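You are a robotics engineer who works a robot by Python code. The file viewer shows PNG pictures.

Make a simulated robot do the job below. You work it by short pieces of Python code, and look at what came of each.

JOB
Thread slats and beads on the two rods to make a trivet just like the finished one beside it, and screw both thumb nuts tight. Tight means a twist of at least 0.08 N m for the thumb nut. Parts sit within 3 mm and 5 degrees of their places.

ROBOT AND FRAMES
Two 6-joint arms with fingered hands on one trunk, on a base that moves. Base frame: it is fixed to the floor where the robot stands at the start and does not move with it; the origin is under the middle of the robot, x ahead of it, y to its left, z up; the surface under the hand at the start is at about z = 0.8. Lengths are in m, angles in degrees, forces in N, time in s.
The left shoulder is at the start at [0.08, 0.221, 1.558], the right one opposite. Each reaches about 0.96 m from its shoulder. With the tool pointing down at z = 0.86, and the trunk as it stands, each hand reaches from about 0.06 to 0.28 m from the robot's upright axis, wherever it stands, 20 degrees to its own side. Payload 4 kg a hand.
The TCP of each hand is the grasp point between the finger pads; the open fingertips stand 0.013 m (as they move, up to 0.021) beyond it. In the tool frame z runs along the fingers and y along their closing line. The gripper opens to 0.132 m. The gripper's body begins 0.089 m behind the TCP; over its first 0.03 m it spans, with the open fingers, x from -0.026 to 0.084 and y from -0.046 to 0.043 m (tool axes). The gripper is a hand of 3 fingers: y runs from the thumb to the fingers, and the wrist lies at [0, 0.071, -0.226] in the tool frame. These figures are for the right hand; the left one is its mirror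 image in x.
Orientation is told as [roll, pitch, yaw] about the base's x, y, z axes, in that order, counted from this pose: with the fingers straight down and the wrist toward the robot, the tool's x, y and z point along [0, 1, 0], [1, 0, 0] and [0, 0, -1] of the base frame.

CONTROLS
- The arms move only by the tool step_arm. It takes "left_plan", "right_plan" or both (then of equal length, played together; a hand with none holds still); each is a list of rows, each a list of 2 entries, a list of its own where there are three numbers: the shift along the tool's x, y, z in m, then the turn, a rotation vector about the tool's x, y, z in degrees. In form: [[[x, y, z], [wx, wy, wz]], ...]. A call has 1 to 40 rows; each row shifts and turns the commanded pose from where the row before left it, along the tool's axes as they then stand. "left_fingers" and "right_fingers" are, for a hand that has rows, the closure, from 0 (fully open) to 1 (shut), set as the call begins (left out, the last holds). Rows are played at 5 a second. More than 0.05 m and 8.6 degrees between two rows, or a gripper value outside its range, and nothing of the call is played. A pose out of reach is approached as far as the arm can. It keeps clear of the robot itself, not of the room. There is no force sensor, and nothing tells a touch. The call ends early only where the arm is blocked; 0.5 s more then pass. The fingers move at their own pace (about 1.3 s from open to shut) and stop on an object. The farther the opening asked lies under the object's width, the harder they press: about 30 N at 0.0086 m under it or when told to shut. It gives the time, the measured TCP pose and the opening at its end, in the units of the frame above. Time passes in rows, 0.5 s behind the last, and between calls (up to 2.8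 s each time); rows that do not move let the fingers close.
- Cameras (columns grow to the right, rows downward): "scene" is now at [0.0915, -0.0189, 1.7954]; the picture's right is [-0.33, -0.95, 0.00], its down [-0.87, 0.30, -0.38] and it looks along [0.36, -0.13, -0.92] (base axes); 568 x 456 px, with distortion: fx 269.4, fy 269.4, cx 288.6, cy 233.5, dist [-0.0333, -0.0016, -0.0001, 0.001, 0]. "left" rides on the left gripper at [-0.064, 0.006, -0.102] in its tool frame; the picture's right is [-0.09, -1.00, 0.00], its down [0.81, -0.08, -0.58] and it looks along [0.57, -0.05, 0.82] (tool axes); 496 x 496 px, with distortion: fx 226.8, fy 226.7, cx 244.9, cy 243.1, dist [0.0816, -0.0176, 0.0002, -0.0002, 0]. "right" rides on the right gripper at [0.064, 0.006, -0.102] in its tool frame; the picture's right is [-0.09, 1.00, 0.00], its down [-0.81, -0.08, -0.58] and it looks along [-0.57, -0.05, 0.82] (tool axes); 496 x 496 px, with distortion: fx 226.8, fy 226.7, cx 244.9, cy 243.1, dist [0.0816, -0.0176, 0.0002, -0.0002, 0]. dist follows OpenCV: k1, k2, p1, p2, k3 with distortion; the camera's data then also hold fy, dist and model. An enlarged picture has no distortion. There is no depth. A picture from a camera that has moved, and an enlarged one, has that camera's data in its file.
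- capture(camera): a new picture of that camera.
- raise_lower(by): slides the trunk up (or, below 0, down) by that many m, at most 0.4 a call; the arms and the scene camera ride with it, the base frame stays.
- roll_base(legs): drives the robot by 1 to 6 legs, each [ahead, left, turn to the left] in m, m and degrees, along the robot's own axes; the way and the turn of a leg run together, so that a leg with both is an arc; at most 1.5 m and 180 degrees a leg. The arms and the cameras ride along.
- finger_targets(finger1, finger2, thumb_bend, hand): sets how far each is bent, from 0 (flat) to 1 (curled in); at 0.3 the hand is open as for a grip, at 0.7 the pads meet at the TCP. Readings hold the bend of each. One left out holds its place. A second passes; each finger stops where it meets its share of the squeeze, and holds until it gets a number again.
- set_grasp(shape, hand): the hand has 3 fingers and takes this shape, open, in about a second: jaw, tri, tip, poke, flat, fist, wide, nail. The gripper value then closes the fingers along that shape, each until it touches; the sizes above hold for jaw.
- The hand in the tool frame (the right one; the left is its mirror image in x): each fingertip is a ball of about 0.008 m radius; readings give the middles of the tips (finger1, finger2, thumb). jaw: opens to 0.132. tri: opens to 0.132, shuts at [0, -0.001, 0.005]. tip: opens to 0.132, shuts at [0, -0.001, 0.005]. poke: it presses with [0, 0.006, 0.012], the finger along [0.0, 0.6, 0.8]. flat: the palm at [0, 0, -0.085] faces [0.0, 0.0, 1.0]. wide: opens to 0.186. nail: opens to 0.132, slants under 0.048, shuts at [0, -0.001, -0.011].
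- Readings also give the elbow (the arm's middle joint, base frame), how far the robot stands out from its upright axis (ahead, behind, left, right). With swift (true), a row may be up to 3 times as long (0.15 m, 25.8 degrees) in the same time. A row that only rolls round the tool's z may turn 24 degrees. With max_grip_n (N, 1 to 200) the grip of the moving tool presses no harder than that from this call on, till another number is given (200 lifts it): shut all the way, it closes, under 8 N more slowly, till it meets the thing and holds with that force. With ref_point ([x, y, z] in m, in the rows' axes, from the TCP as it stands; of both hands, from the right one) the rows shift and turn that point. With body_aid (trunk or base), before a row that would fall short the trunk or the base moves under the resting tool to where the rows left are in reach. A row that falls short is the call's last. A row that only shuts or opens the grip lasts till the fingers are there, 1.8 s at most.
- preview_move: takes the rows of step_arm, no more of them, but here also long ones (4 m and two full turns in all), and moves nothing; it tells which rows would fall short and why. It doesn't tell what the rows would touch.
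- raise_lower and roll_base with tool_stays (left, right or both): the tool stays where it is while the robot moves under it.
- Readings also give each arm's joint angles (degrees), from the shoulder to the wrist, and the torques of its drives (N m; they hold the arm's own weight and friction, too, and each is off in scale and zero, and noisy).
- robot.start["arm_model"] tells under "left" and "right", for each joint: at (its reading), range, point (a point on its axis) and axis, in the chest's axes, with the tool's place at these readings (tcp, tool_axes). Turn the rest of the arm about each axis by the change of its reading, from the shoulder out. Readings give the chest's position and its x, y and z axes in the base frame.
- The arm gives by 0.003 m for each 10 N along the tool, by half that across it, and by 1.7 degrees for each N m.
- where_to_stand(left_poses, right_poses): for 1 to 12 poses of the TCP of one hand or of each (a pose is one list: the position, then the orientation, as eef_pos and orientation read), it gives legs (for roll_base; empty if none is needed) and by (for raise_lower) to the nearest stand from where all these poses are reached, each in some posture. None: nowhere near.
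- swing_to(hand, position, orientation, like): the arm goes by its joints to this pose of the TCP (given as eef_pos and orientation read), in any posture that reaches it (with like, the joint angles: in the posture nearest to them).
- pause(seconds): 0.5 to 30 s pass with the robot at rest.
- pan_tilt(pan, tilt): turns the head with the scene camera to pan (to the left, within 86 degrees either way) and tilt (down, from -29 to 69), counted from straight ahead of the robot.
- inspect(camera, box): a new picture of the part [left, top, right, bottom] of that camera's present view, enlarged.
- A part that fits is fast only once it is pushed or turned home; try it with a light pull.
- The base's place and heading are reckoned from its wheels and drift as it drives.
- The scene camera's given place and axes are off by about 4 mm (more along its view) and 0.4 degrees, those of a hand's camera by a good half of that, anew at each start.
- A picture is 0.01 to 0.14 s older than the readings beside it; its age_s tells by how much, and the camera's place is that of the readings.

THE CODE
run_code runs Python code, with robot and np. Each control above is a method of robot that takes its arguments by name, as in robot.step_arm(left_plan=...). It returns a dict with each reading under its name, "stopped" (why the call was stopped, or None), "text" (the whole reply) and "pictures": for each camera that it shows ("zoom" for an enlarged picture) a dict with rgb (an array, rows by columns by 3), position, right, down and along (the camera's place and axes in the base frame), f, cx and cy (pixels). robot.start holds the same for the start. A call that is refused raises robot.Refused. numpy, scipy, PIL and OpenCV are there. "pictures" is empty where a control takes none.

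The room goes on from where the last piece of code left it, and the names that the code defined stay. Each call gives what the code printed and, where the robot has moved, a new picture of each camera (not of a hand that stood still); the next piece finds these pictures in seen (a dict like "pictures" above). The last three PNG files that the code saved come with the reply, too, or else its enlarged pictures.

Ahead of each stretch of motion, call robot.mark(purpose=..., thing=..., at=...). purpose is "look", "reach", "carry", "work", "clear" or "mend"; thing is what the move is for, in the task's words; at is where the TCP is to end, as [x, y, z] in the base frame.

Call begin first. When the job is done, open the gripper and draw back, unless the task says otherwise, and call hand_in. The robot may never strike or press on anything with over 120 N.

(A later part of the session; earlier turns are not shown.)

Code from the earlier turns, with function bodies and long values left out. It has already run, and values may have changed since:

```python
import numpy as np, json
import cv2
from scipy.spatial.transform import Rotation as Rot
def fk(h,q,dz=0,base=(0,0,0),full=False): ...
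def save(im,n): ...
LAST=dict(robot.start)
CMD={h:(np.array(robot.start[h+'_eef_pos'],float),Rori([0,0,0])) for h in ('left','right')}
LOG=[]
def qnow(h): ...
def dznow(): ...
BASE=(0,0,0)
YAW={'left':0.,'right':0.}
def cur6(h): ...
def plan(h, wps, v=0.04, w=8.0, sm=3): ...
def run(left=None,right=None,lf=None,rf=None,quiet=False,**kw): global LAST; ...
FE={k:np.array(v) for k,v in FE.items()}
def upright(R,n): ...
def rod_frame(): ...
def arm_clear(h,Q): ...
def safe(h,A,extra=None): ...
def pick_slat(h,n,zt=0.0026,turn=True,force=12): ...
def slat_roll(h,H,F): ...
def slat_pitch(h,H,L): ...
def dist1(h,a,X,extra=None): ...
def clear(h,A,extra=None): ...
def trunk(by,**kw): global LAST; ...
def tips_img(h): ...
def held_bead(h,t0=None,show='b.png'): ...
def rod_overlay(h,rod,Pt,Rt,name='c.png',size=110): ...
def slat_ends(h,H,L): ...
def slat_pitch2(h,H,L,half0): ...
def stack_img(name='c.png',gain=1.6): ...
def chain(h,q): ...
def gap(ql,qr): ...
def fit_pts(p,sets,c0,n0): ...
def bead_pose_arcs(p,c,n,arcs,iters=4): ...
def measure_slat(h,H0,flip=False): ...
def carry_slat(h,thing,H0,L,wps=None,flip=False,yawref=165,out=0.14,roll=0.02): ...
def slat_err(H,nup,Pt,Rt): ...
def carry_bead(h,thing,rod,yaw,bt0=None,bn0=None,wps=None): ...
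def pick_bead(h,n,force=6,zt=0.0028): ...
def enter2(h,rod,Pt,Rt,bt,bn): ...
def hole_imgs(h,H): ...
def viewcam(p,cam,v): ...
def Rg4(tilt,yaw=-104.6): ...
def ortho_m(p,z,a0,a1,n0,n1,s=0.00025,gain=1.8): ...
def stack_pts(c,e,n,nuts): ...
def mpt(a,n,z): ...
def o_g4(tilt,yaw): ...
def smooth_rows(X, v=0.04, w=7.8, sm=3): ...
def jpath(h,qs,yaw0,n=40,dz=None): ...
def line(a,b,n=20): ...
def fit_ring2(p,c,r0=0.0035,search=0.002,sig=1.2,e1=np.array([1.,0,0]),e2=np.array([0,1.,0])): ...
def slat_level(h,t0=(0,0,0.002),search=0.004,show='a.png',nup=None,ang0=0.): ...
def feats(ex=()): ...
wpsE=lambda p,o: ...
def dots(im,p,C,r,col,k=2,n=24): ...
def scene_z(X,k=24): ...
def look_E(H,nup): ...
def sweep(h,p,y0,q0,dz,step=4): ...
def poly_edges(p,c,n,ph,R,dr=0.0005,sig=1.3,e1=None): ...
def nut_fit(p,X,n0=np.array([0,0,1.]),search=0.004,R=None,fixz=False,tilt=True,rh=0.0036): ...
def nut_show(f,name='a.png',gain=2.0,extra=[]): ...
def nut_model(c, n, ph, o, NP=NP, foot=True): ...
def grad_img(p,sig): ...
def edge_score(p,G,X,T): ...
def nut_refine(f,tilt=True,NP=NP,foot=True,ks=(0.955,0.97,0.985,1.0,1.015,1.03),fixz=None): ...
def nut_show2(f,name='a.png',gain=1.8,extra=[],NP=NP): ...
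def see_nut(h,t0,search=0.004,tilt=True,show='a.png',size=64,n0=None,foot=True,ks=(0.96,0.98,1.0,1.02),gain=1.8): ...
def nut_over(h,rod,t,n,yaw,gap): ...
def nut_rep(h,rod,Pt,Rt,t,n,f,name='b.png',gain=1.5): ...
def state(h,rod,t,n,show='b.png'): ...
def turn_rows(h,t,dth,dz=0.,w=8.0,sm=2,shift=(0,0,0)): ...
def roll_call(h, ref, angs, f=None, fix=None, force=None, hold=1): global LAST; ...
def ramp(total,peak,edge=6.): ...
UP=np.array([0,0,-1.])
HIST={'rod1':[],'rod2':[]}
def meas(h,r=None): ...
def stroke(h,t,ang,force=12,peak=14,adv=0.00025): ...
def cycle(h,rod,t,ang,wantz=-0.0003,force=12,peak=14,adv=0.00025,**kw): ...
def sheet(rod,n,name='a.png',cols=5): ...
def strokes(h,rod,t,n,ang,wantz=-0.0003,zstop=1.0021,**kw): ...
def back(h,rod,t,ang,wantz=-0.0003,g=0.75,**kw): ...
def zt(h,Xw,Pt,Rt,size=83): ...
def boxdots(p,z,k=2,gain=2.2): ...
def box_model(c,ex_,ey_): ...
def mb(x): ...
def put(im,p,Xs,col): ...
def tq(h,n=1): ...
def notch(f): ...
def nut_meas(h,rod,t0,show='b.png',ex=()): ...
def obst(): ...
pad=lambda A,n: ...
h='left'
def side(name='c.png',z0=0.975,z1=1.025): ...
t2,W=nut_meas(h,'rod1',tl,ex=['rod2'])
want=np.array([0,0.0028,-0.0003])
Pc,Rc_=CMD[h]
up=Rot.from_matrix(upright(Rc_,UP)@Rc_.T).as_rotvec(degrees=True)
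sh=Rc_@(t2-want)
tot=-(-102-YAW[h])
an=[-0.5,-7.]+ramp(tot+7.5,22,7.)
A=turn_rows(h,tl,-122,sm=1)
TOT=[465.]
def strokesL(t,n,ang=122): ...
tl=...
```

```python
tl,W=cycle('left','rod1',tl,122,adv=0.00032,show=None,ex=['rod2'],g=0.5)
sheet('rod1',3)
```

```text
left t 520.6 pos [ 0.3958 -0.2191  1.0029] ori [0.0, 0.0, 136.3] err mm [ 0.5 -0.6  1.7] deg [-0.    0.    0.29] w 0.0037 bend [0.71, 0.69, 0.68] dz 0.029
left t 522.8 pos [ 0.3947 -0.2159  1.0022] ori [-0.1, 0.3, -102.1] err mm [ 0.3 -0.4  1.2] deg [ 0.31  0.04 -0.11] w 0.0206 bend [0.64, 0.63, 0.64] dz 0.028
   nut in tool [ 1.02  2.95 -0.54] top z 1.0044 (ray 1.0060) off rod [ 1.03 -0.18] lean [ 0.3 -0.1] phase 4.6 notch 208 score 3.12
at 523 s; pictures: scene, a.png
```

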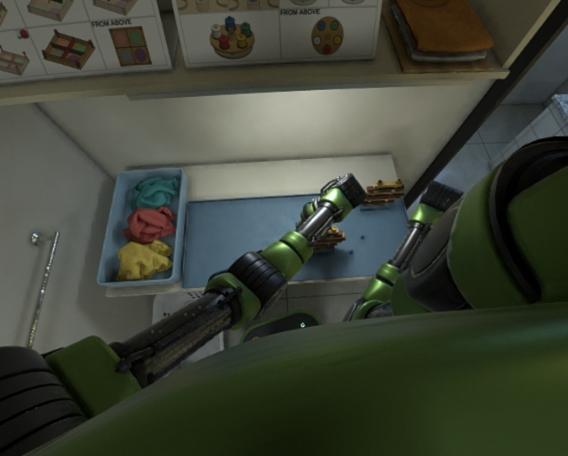

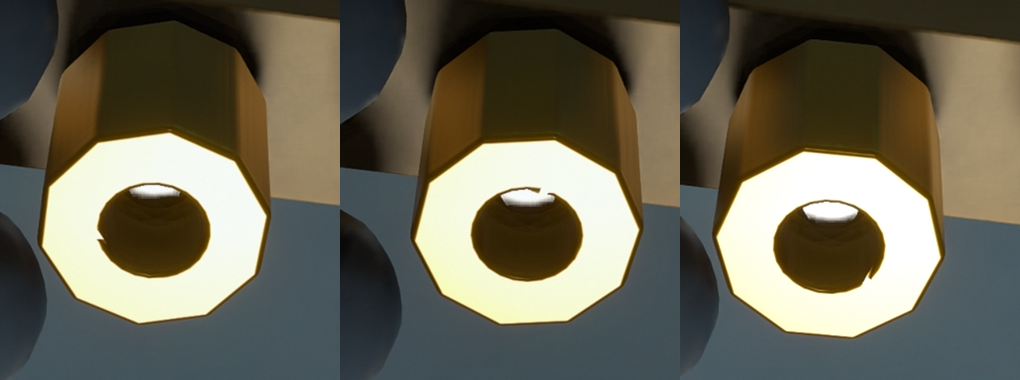

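```python
tq0=tq(h);roll_call(h,tl,[4,7,7,7,7,7,7,4],f=1.0,force=25);print(tq0,tq(h),LAST[h+'_fingertips'])
t2,W=nut_meas(h,'rod1',tl,ex=['rod2'])
```

```text
left t 526.4 pos [ 0.3964 -0.2179  1.0016] ori [-0.3, -0.1, -151.9] err mm [-0.5 -1.6  0.6] deg [0.22 0.23 0.08] w 0.0056 bend [0.67, 0.73, 0.69] dz 0.028
[ 0.9  20.76  0.48  6.34 -0.29 -0.42  0.01] [ 0.28 19.42 -0.05  8.27 -0.88  0.11  0.13] [[-0.0111, 0.0142, 0.005], [0.0119, 0.0018, 0.0018], [-0.0003, -0.0062, 0.0018]]
   nut in tool [2.63 6.95 3.94] top z 0.9995 (ray 1.0031) off rod [-3.03 -4.02] lean [-8.1 10.5] phase 23.2 notch 156 score 1.53
at 526 s; pictures: scene, left, b.png
```

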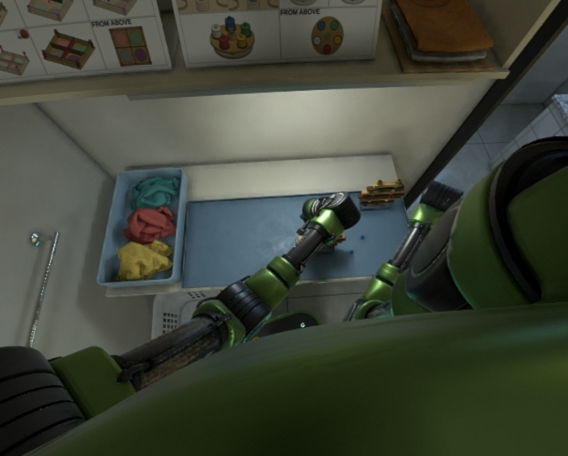

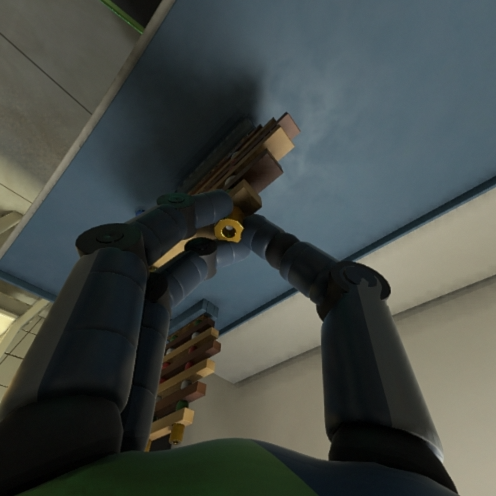

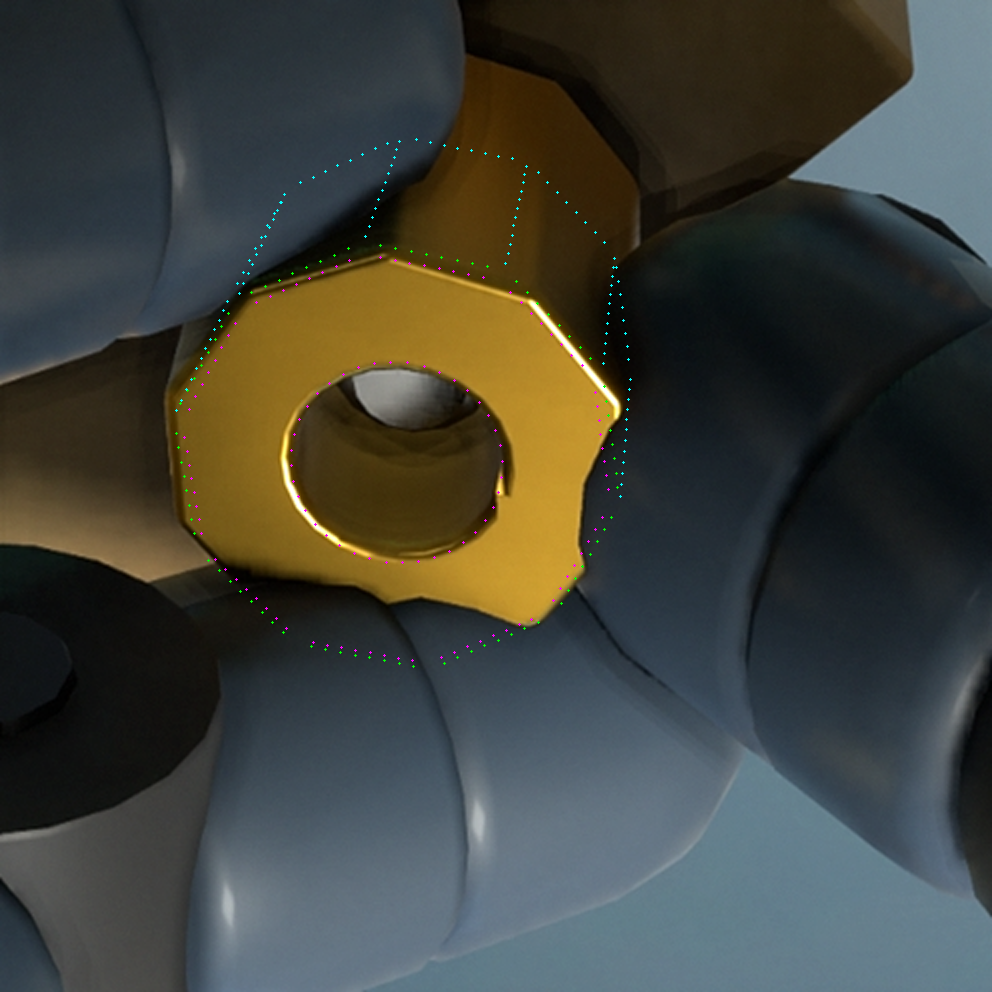

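```python
def tqavg(h,n=30):
    T=[]
    for i in range(n):
        r=robot.capture(camera=h)
        if h+'_joint torques' not in r:return None
        T.append(r[h+'_joint torques'])
    return np.mean(T,0),np.std(T,0)
Tg=tqavg(h);print(Tg)
robot.mark(purpose='clear',thing='thumb nut on the left rod',at=[0.42,0.0,1.06])
r=run(left=np.array([cur6(h)]),lf=0.82)
Tr=tqavg(h);print(Tr)
t3,W=nut_meas(h,'rod1',tl,ex=['rod2'])
if Tg is not None:
    q=qnow(h);pc,Rc,pts,axs=fk(h,q,dznow(),BASE,True);J=np.array([np.r_[np.cross(axs[i],pc+Rc@t3-pts[i]),axs[i]] for i in range(6)])
    d=np.delete(Tg[0]-Tr[0],2);print('wrench',np.linalg.solve(J,d).round(3))
```

```text
None
left t 528.7 pos [ 0.3968 -0.2179  1.0019] ori [-0.1, 0.0, -151.9] err mm [-0.1 -1.6  0.9] deg [0.09 0.05 0.09] w 0.0256 bend [0.63, 0.63, 0.62] dz 0.028
None
   nut in tool [ 0.37  3.1  -1.4 ] top z 1.0047 (ray 1.0062) off rod [ 0.88 -0.67] lean [0.3 0.1] phase 14.9 notch 158 score 2.83
at 529 s; pictures: scene, left, b.png
```

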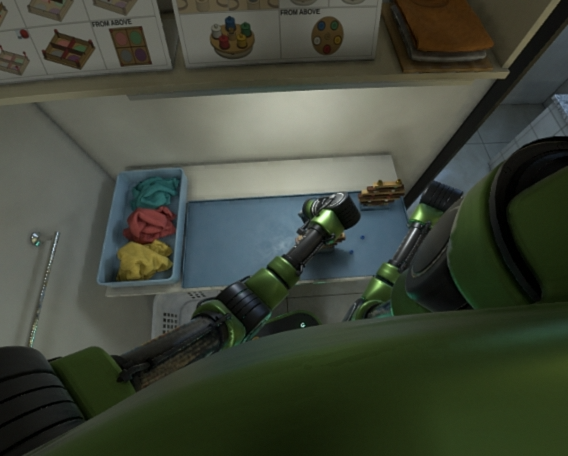

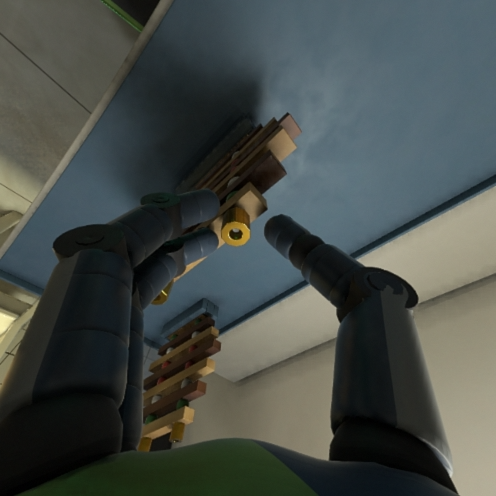

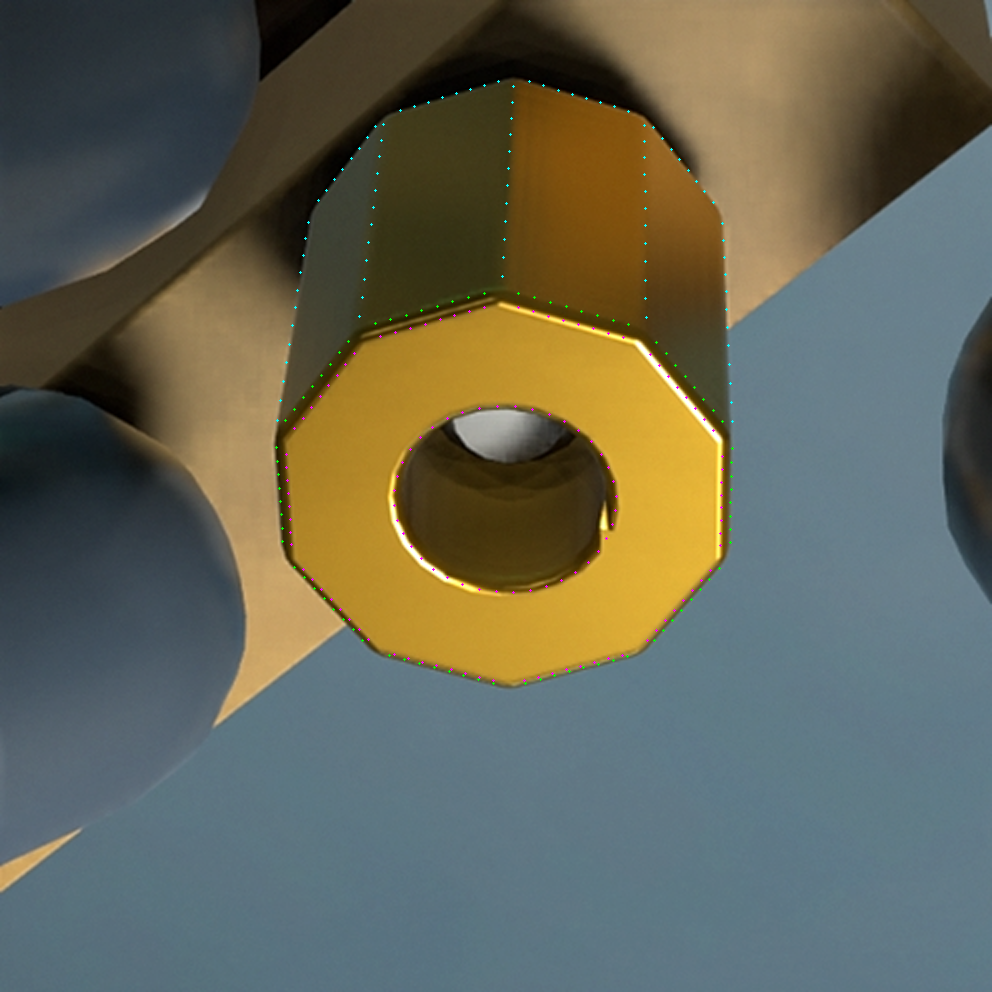

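```python
def wrench(h,q,d,t):
    pc,Rc,pts,axs=fk(h,q,dznow(),BASE,True);J=np.array([np.r_[np.cross(axs[i],pc+Rc@t-pts[i]),axs[i]] for i in range(6)])
    Ji=np.linalg.inv(J);sd=np.array([.4,.4,.3,.08,.08,.06])
    return (Ji@np.delete(d,2)).round(2),np.sqrt((Ji**2)@sd**2).round(2)
print(tq('left'));print(wrench('left',qnow('left'),np.array([0.28,19.42,-0.05,8.27,-0.88,0.11,0.13])-tq('left'),t3))
rr=[l for l in LOG if 445<l['r']['time']<446][-1]['r'];print(rr['right_joint torques'])
qq=np.delete(rr['right_joints'],2) if 'right_joints' in rr else None
print([k for k in rr if k.startswith('right')])
```

```text
[ 1.24 18.09  0.14  7.33 -0.54  0.    0.11]
(array([-1.62, -0.59,  2.49,  0.13, -0.56, -0.07]), array([1.17, 1.8 , 1.05, 0.43, 0.24, 0.15]))
[0.31, 2.89, -0.42, 8.81, -0.37, 0.13, -0.04]
['right_eef_pos', 'right_orientation', 'right_gripper_width', 'right_shape', 'right_bend', 'right_fingertips', 'right_joint angles', 'right_joint torques', 'right_elbow', "right joints allow a turn about the tool's z of"]
at 529 s; pictures: none, as the robot has not moved
```

```python
NUTS=['rod1','rod2']
c=cur6('left');A=plan('left',[([c[0],c[1],1.03],None,0.012),([c[0]+0.003,c[1]+0.02,1.048],None,0.025)],sm=2);safe('left',A)
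run(left=A)
c=cur6('left');B=plan('left',[([0.40,0.06,1.07],-140,0.045)]);safe('left',B)
run(left=B,right=np.array([cur6('right')]),lf=0.0,rf=0.0,max_grip_n=200)
stack_img('a.png')
ps=scene_z(np.r_[rod_frame()[0][:2],0.93],40);im=cv2.resize(np.clip(ps['rgb']*1.3,0,255).astype('u1'),None,fx=2,fy=2,interpolation=cv2.INTER_CUBIC)
for rod in('rod1','rod2'):dots(im,ps,np.r_[FE[rod][:2],1.0045],0.0037,(255,0,255))
save(im,'b.png')
```

```text
left n 5 maxerr 0.0000 qmin [-62.  22.  67. -40. -96. -98.] qmax [-60.  25.  78. -40. -91. -91.] end [-60.  22.  78. -40. -96. -98.]
 clearance rod1 [-3, -3, -3, 7, 20, 29]
 clearance rod2 [28, 29, 32, 34, 46, 58]
 clearance stack [2, 5, 14, 24, 37, 46]
 clearance nut on rod1 [0, 0, 0, 5, 17, 26]
 clearance nut on rod2 [21, 23, 27, 28, 39, 52]
left t 530.3 pos [ 0.4001 -0.1972  1.0506] ori [0.0, 0.0, -151.9] err mm [ 0.2 -0.9  2.6] deg [0.   0.   0.09] w 0.0256 bend [0.63, 0.63, 0.62] dz 0.028
left n 8 maxerr 0.0000 qmin [ -60.   -5.   80.  -41. -100. -113.] qmax [-38.  20. 116. -39. -97. -98.] end [ -38.   -5.  116.  -39.  -98. -113.]
 clearance rod1 [31, 32, 41, 68, 106, 143, 180, 212, 229]
 clearance nut on rod1 [29, 30, 35, 62, 100, 136, 174, 206, 222]
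left t 532.4 pos [0.4015 0.0606 1.0726] ori [0.2, -0.3, -140.0] err mm [1.5 0.6 2.6] deg [-0.35  0.1   0.  ] w 0.1317 bend [0.3, 0.3, 0.3] dz 0.030
right t 532.4 pos [ 0.2875 -0.5309  1.0516] ori [-0.2, -0.2, 104.9] err mm [-2.5 -0.9  1.6] deg [ 0.24 -0.14 -0.1 ] w 0.1318 bend [0.3, 0.3, 0.27] dz 0.030
at 532 s; pictures: scene, right, left, a.png, b.png
```

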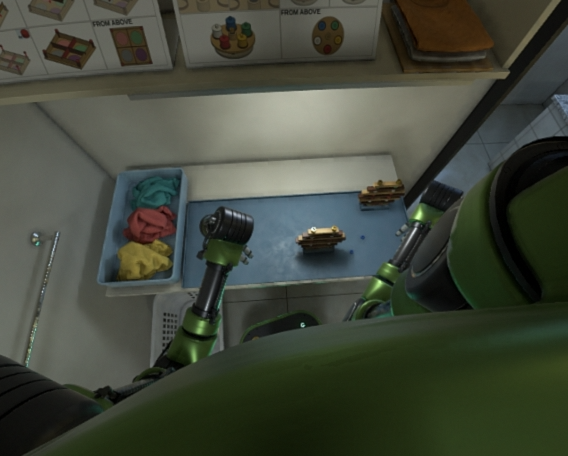

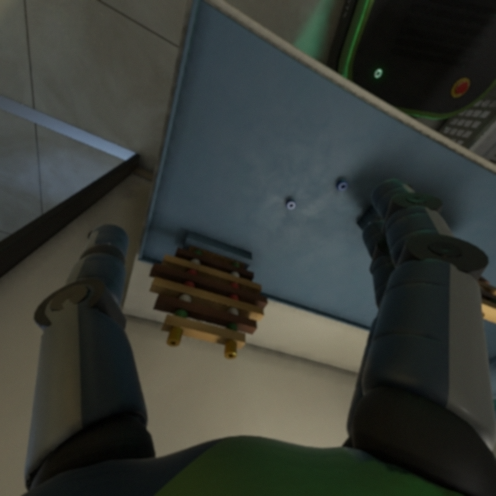

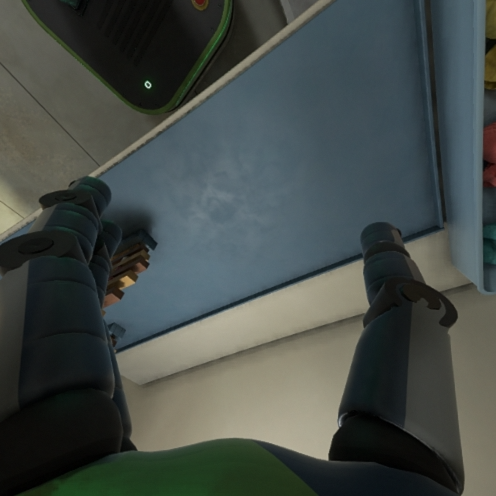

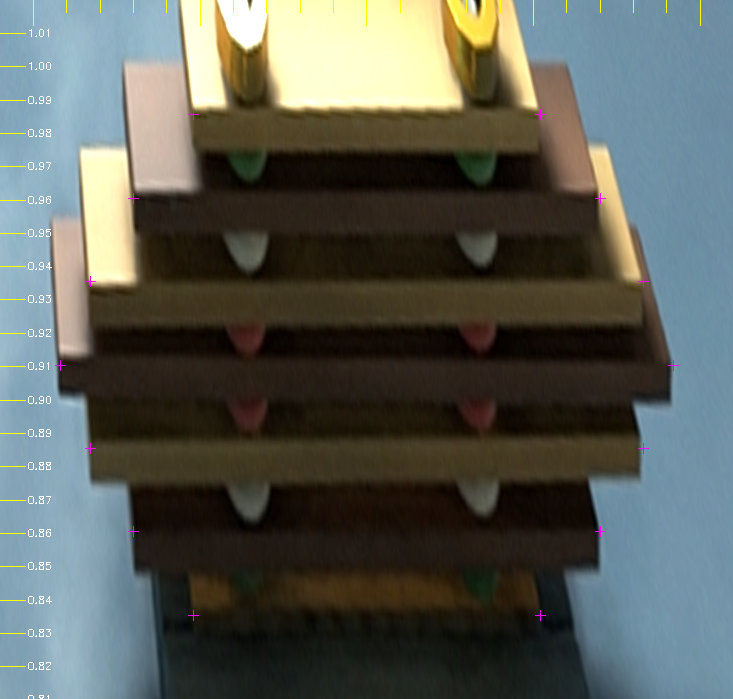

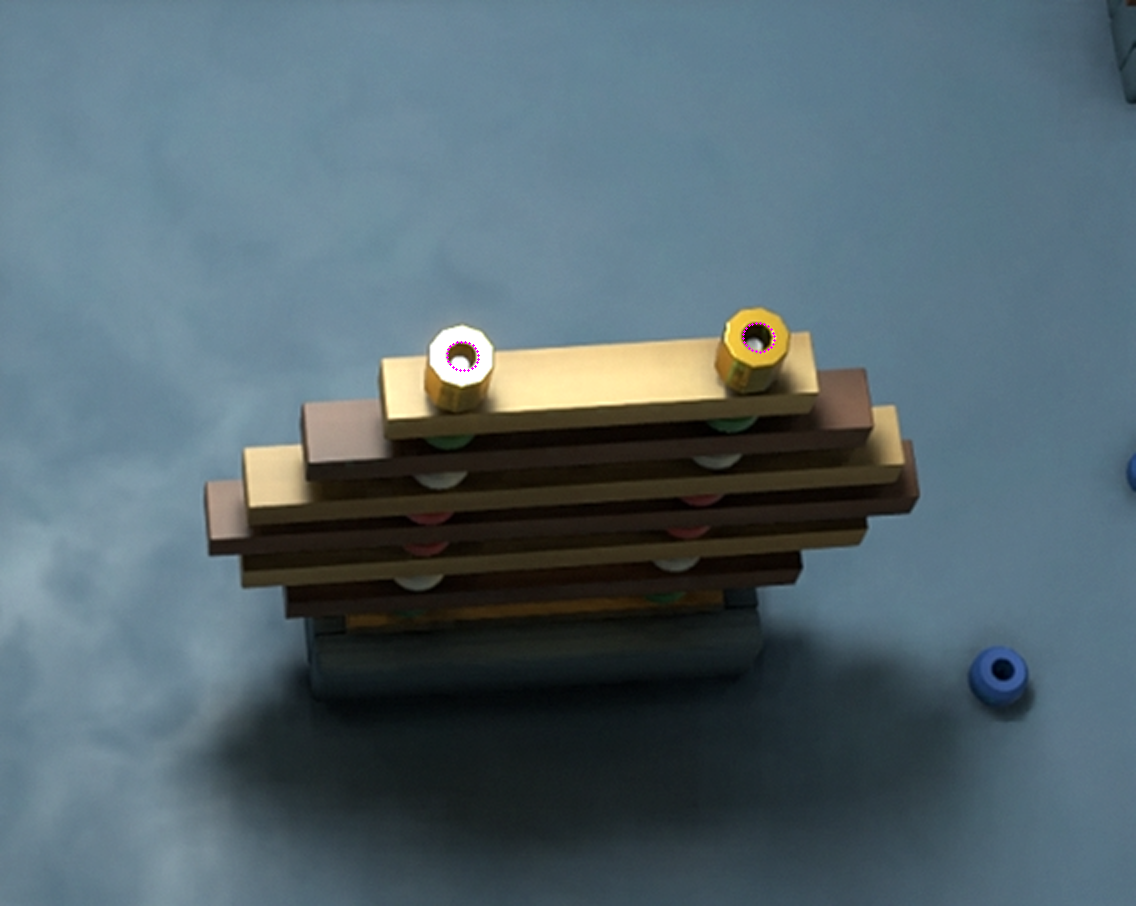

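Request:
hand_in()

```text
Handed in.
```

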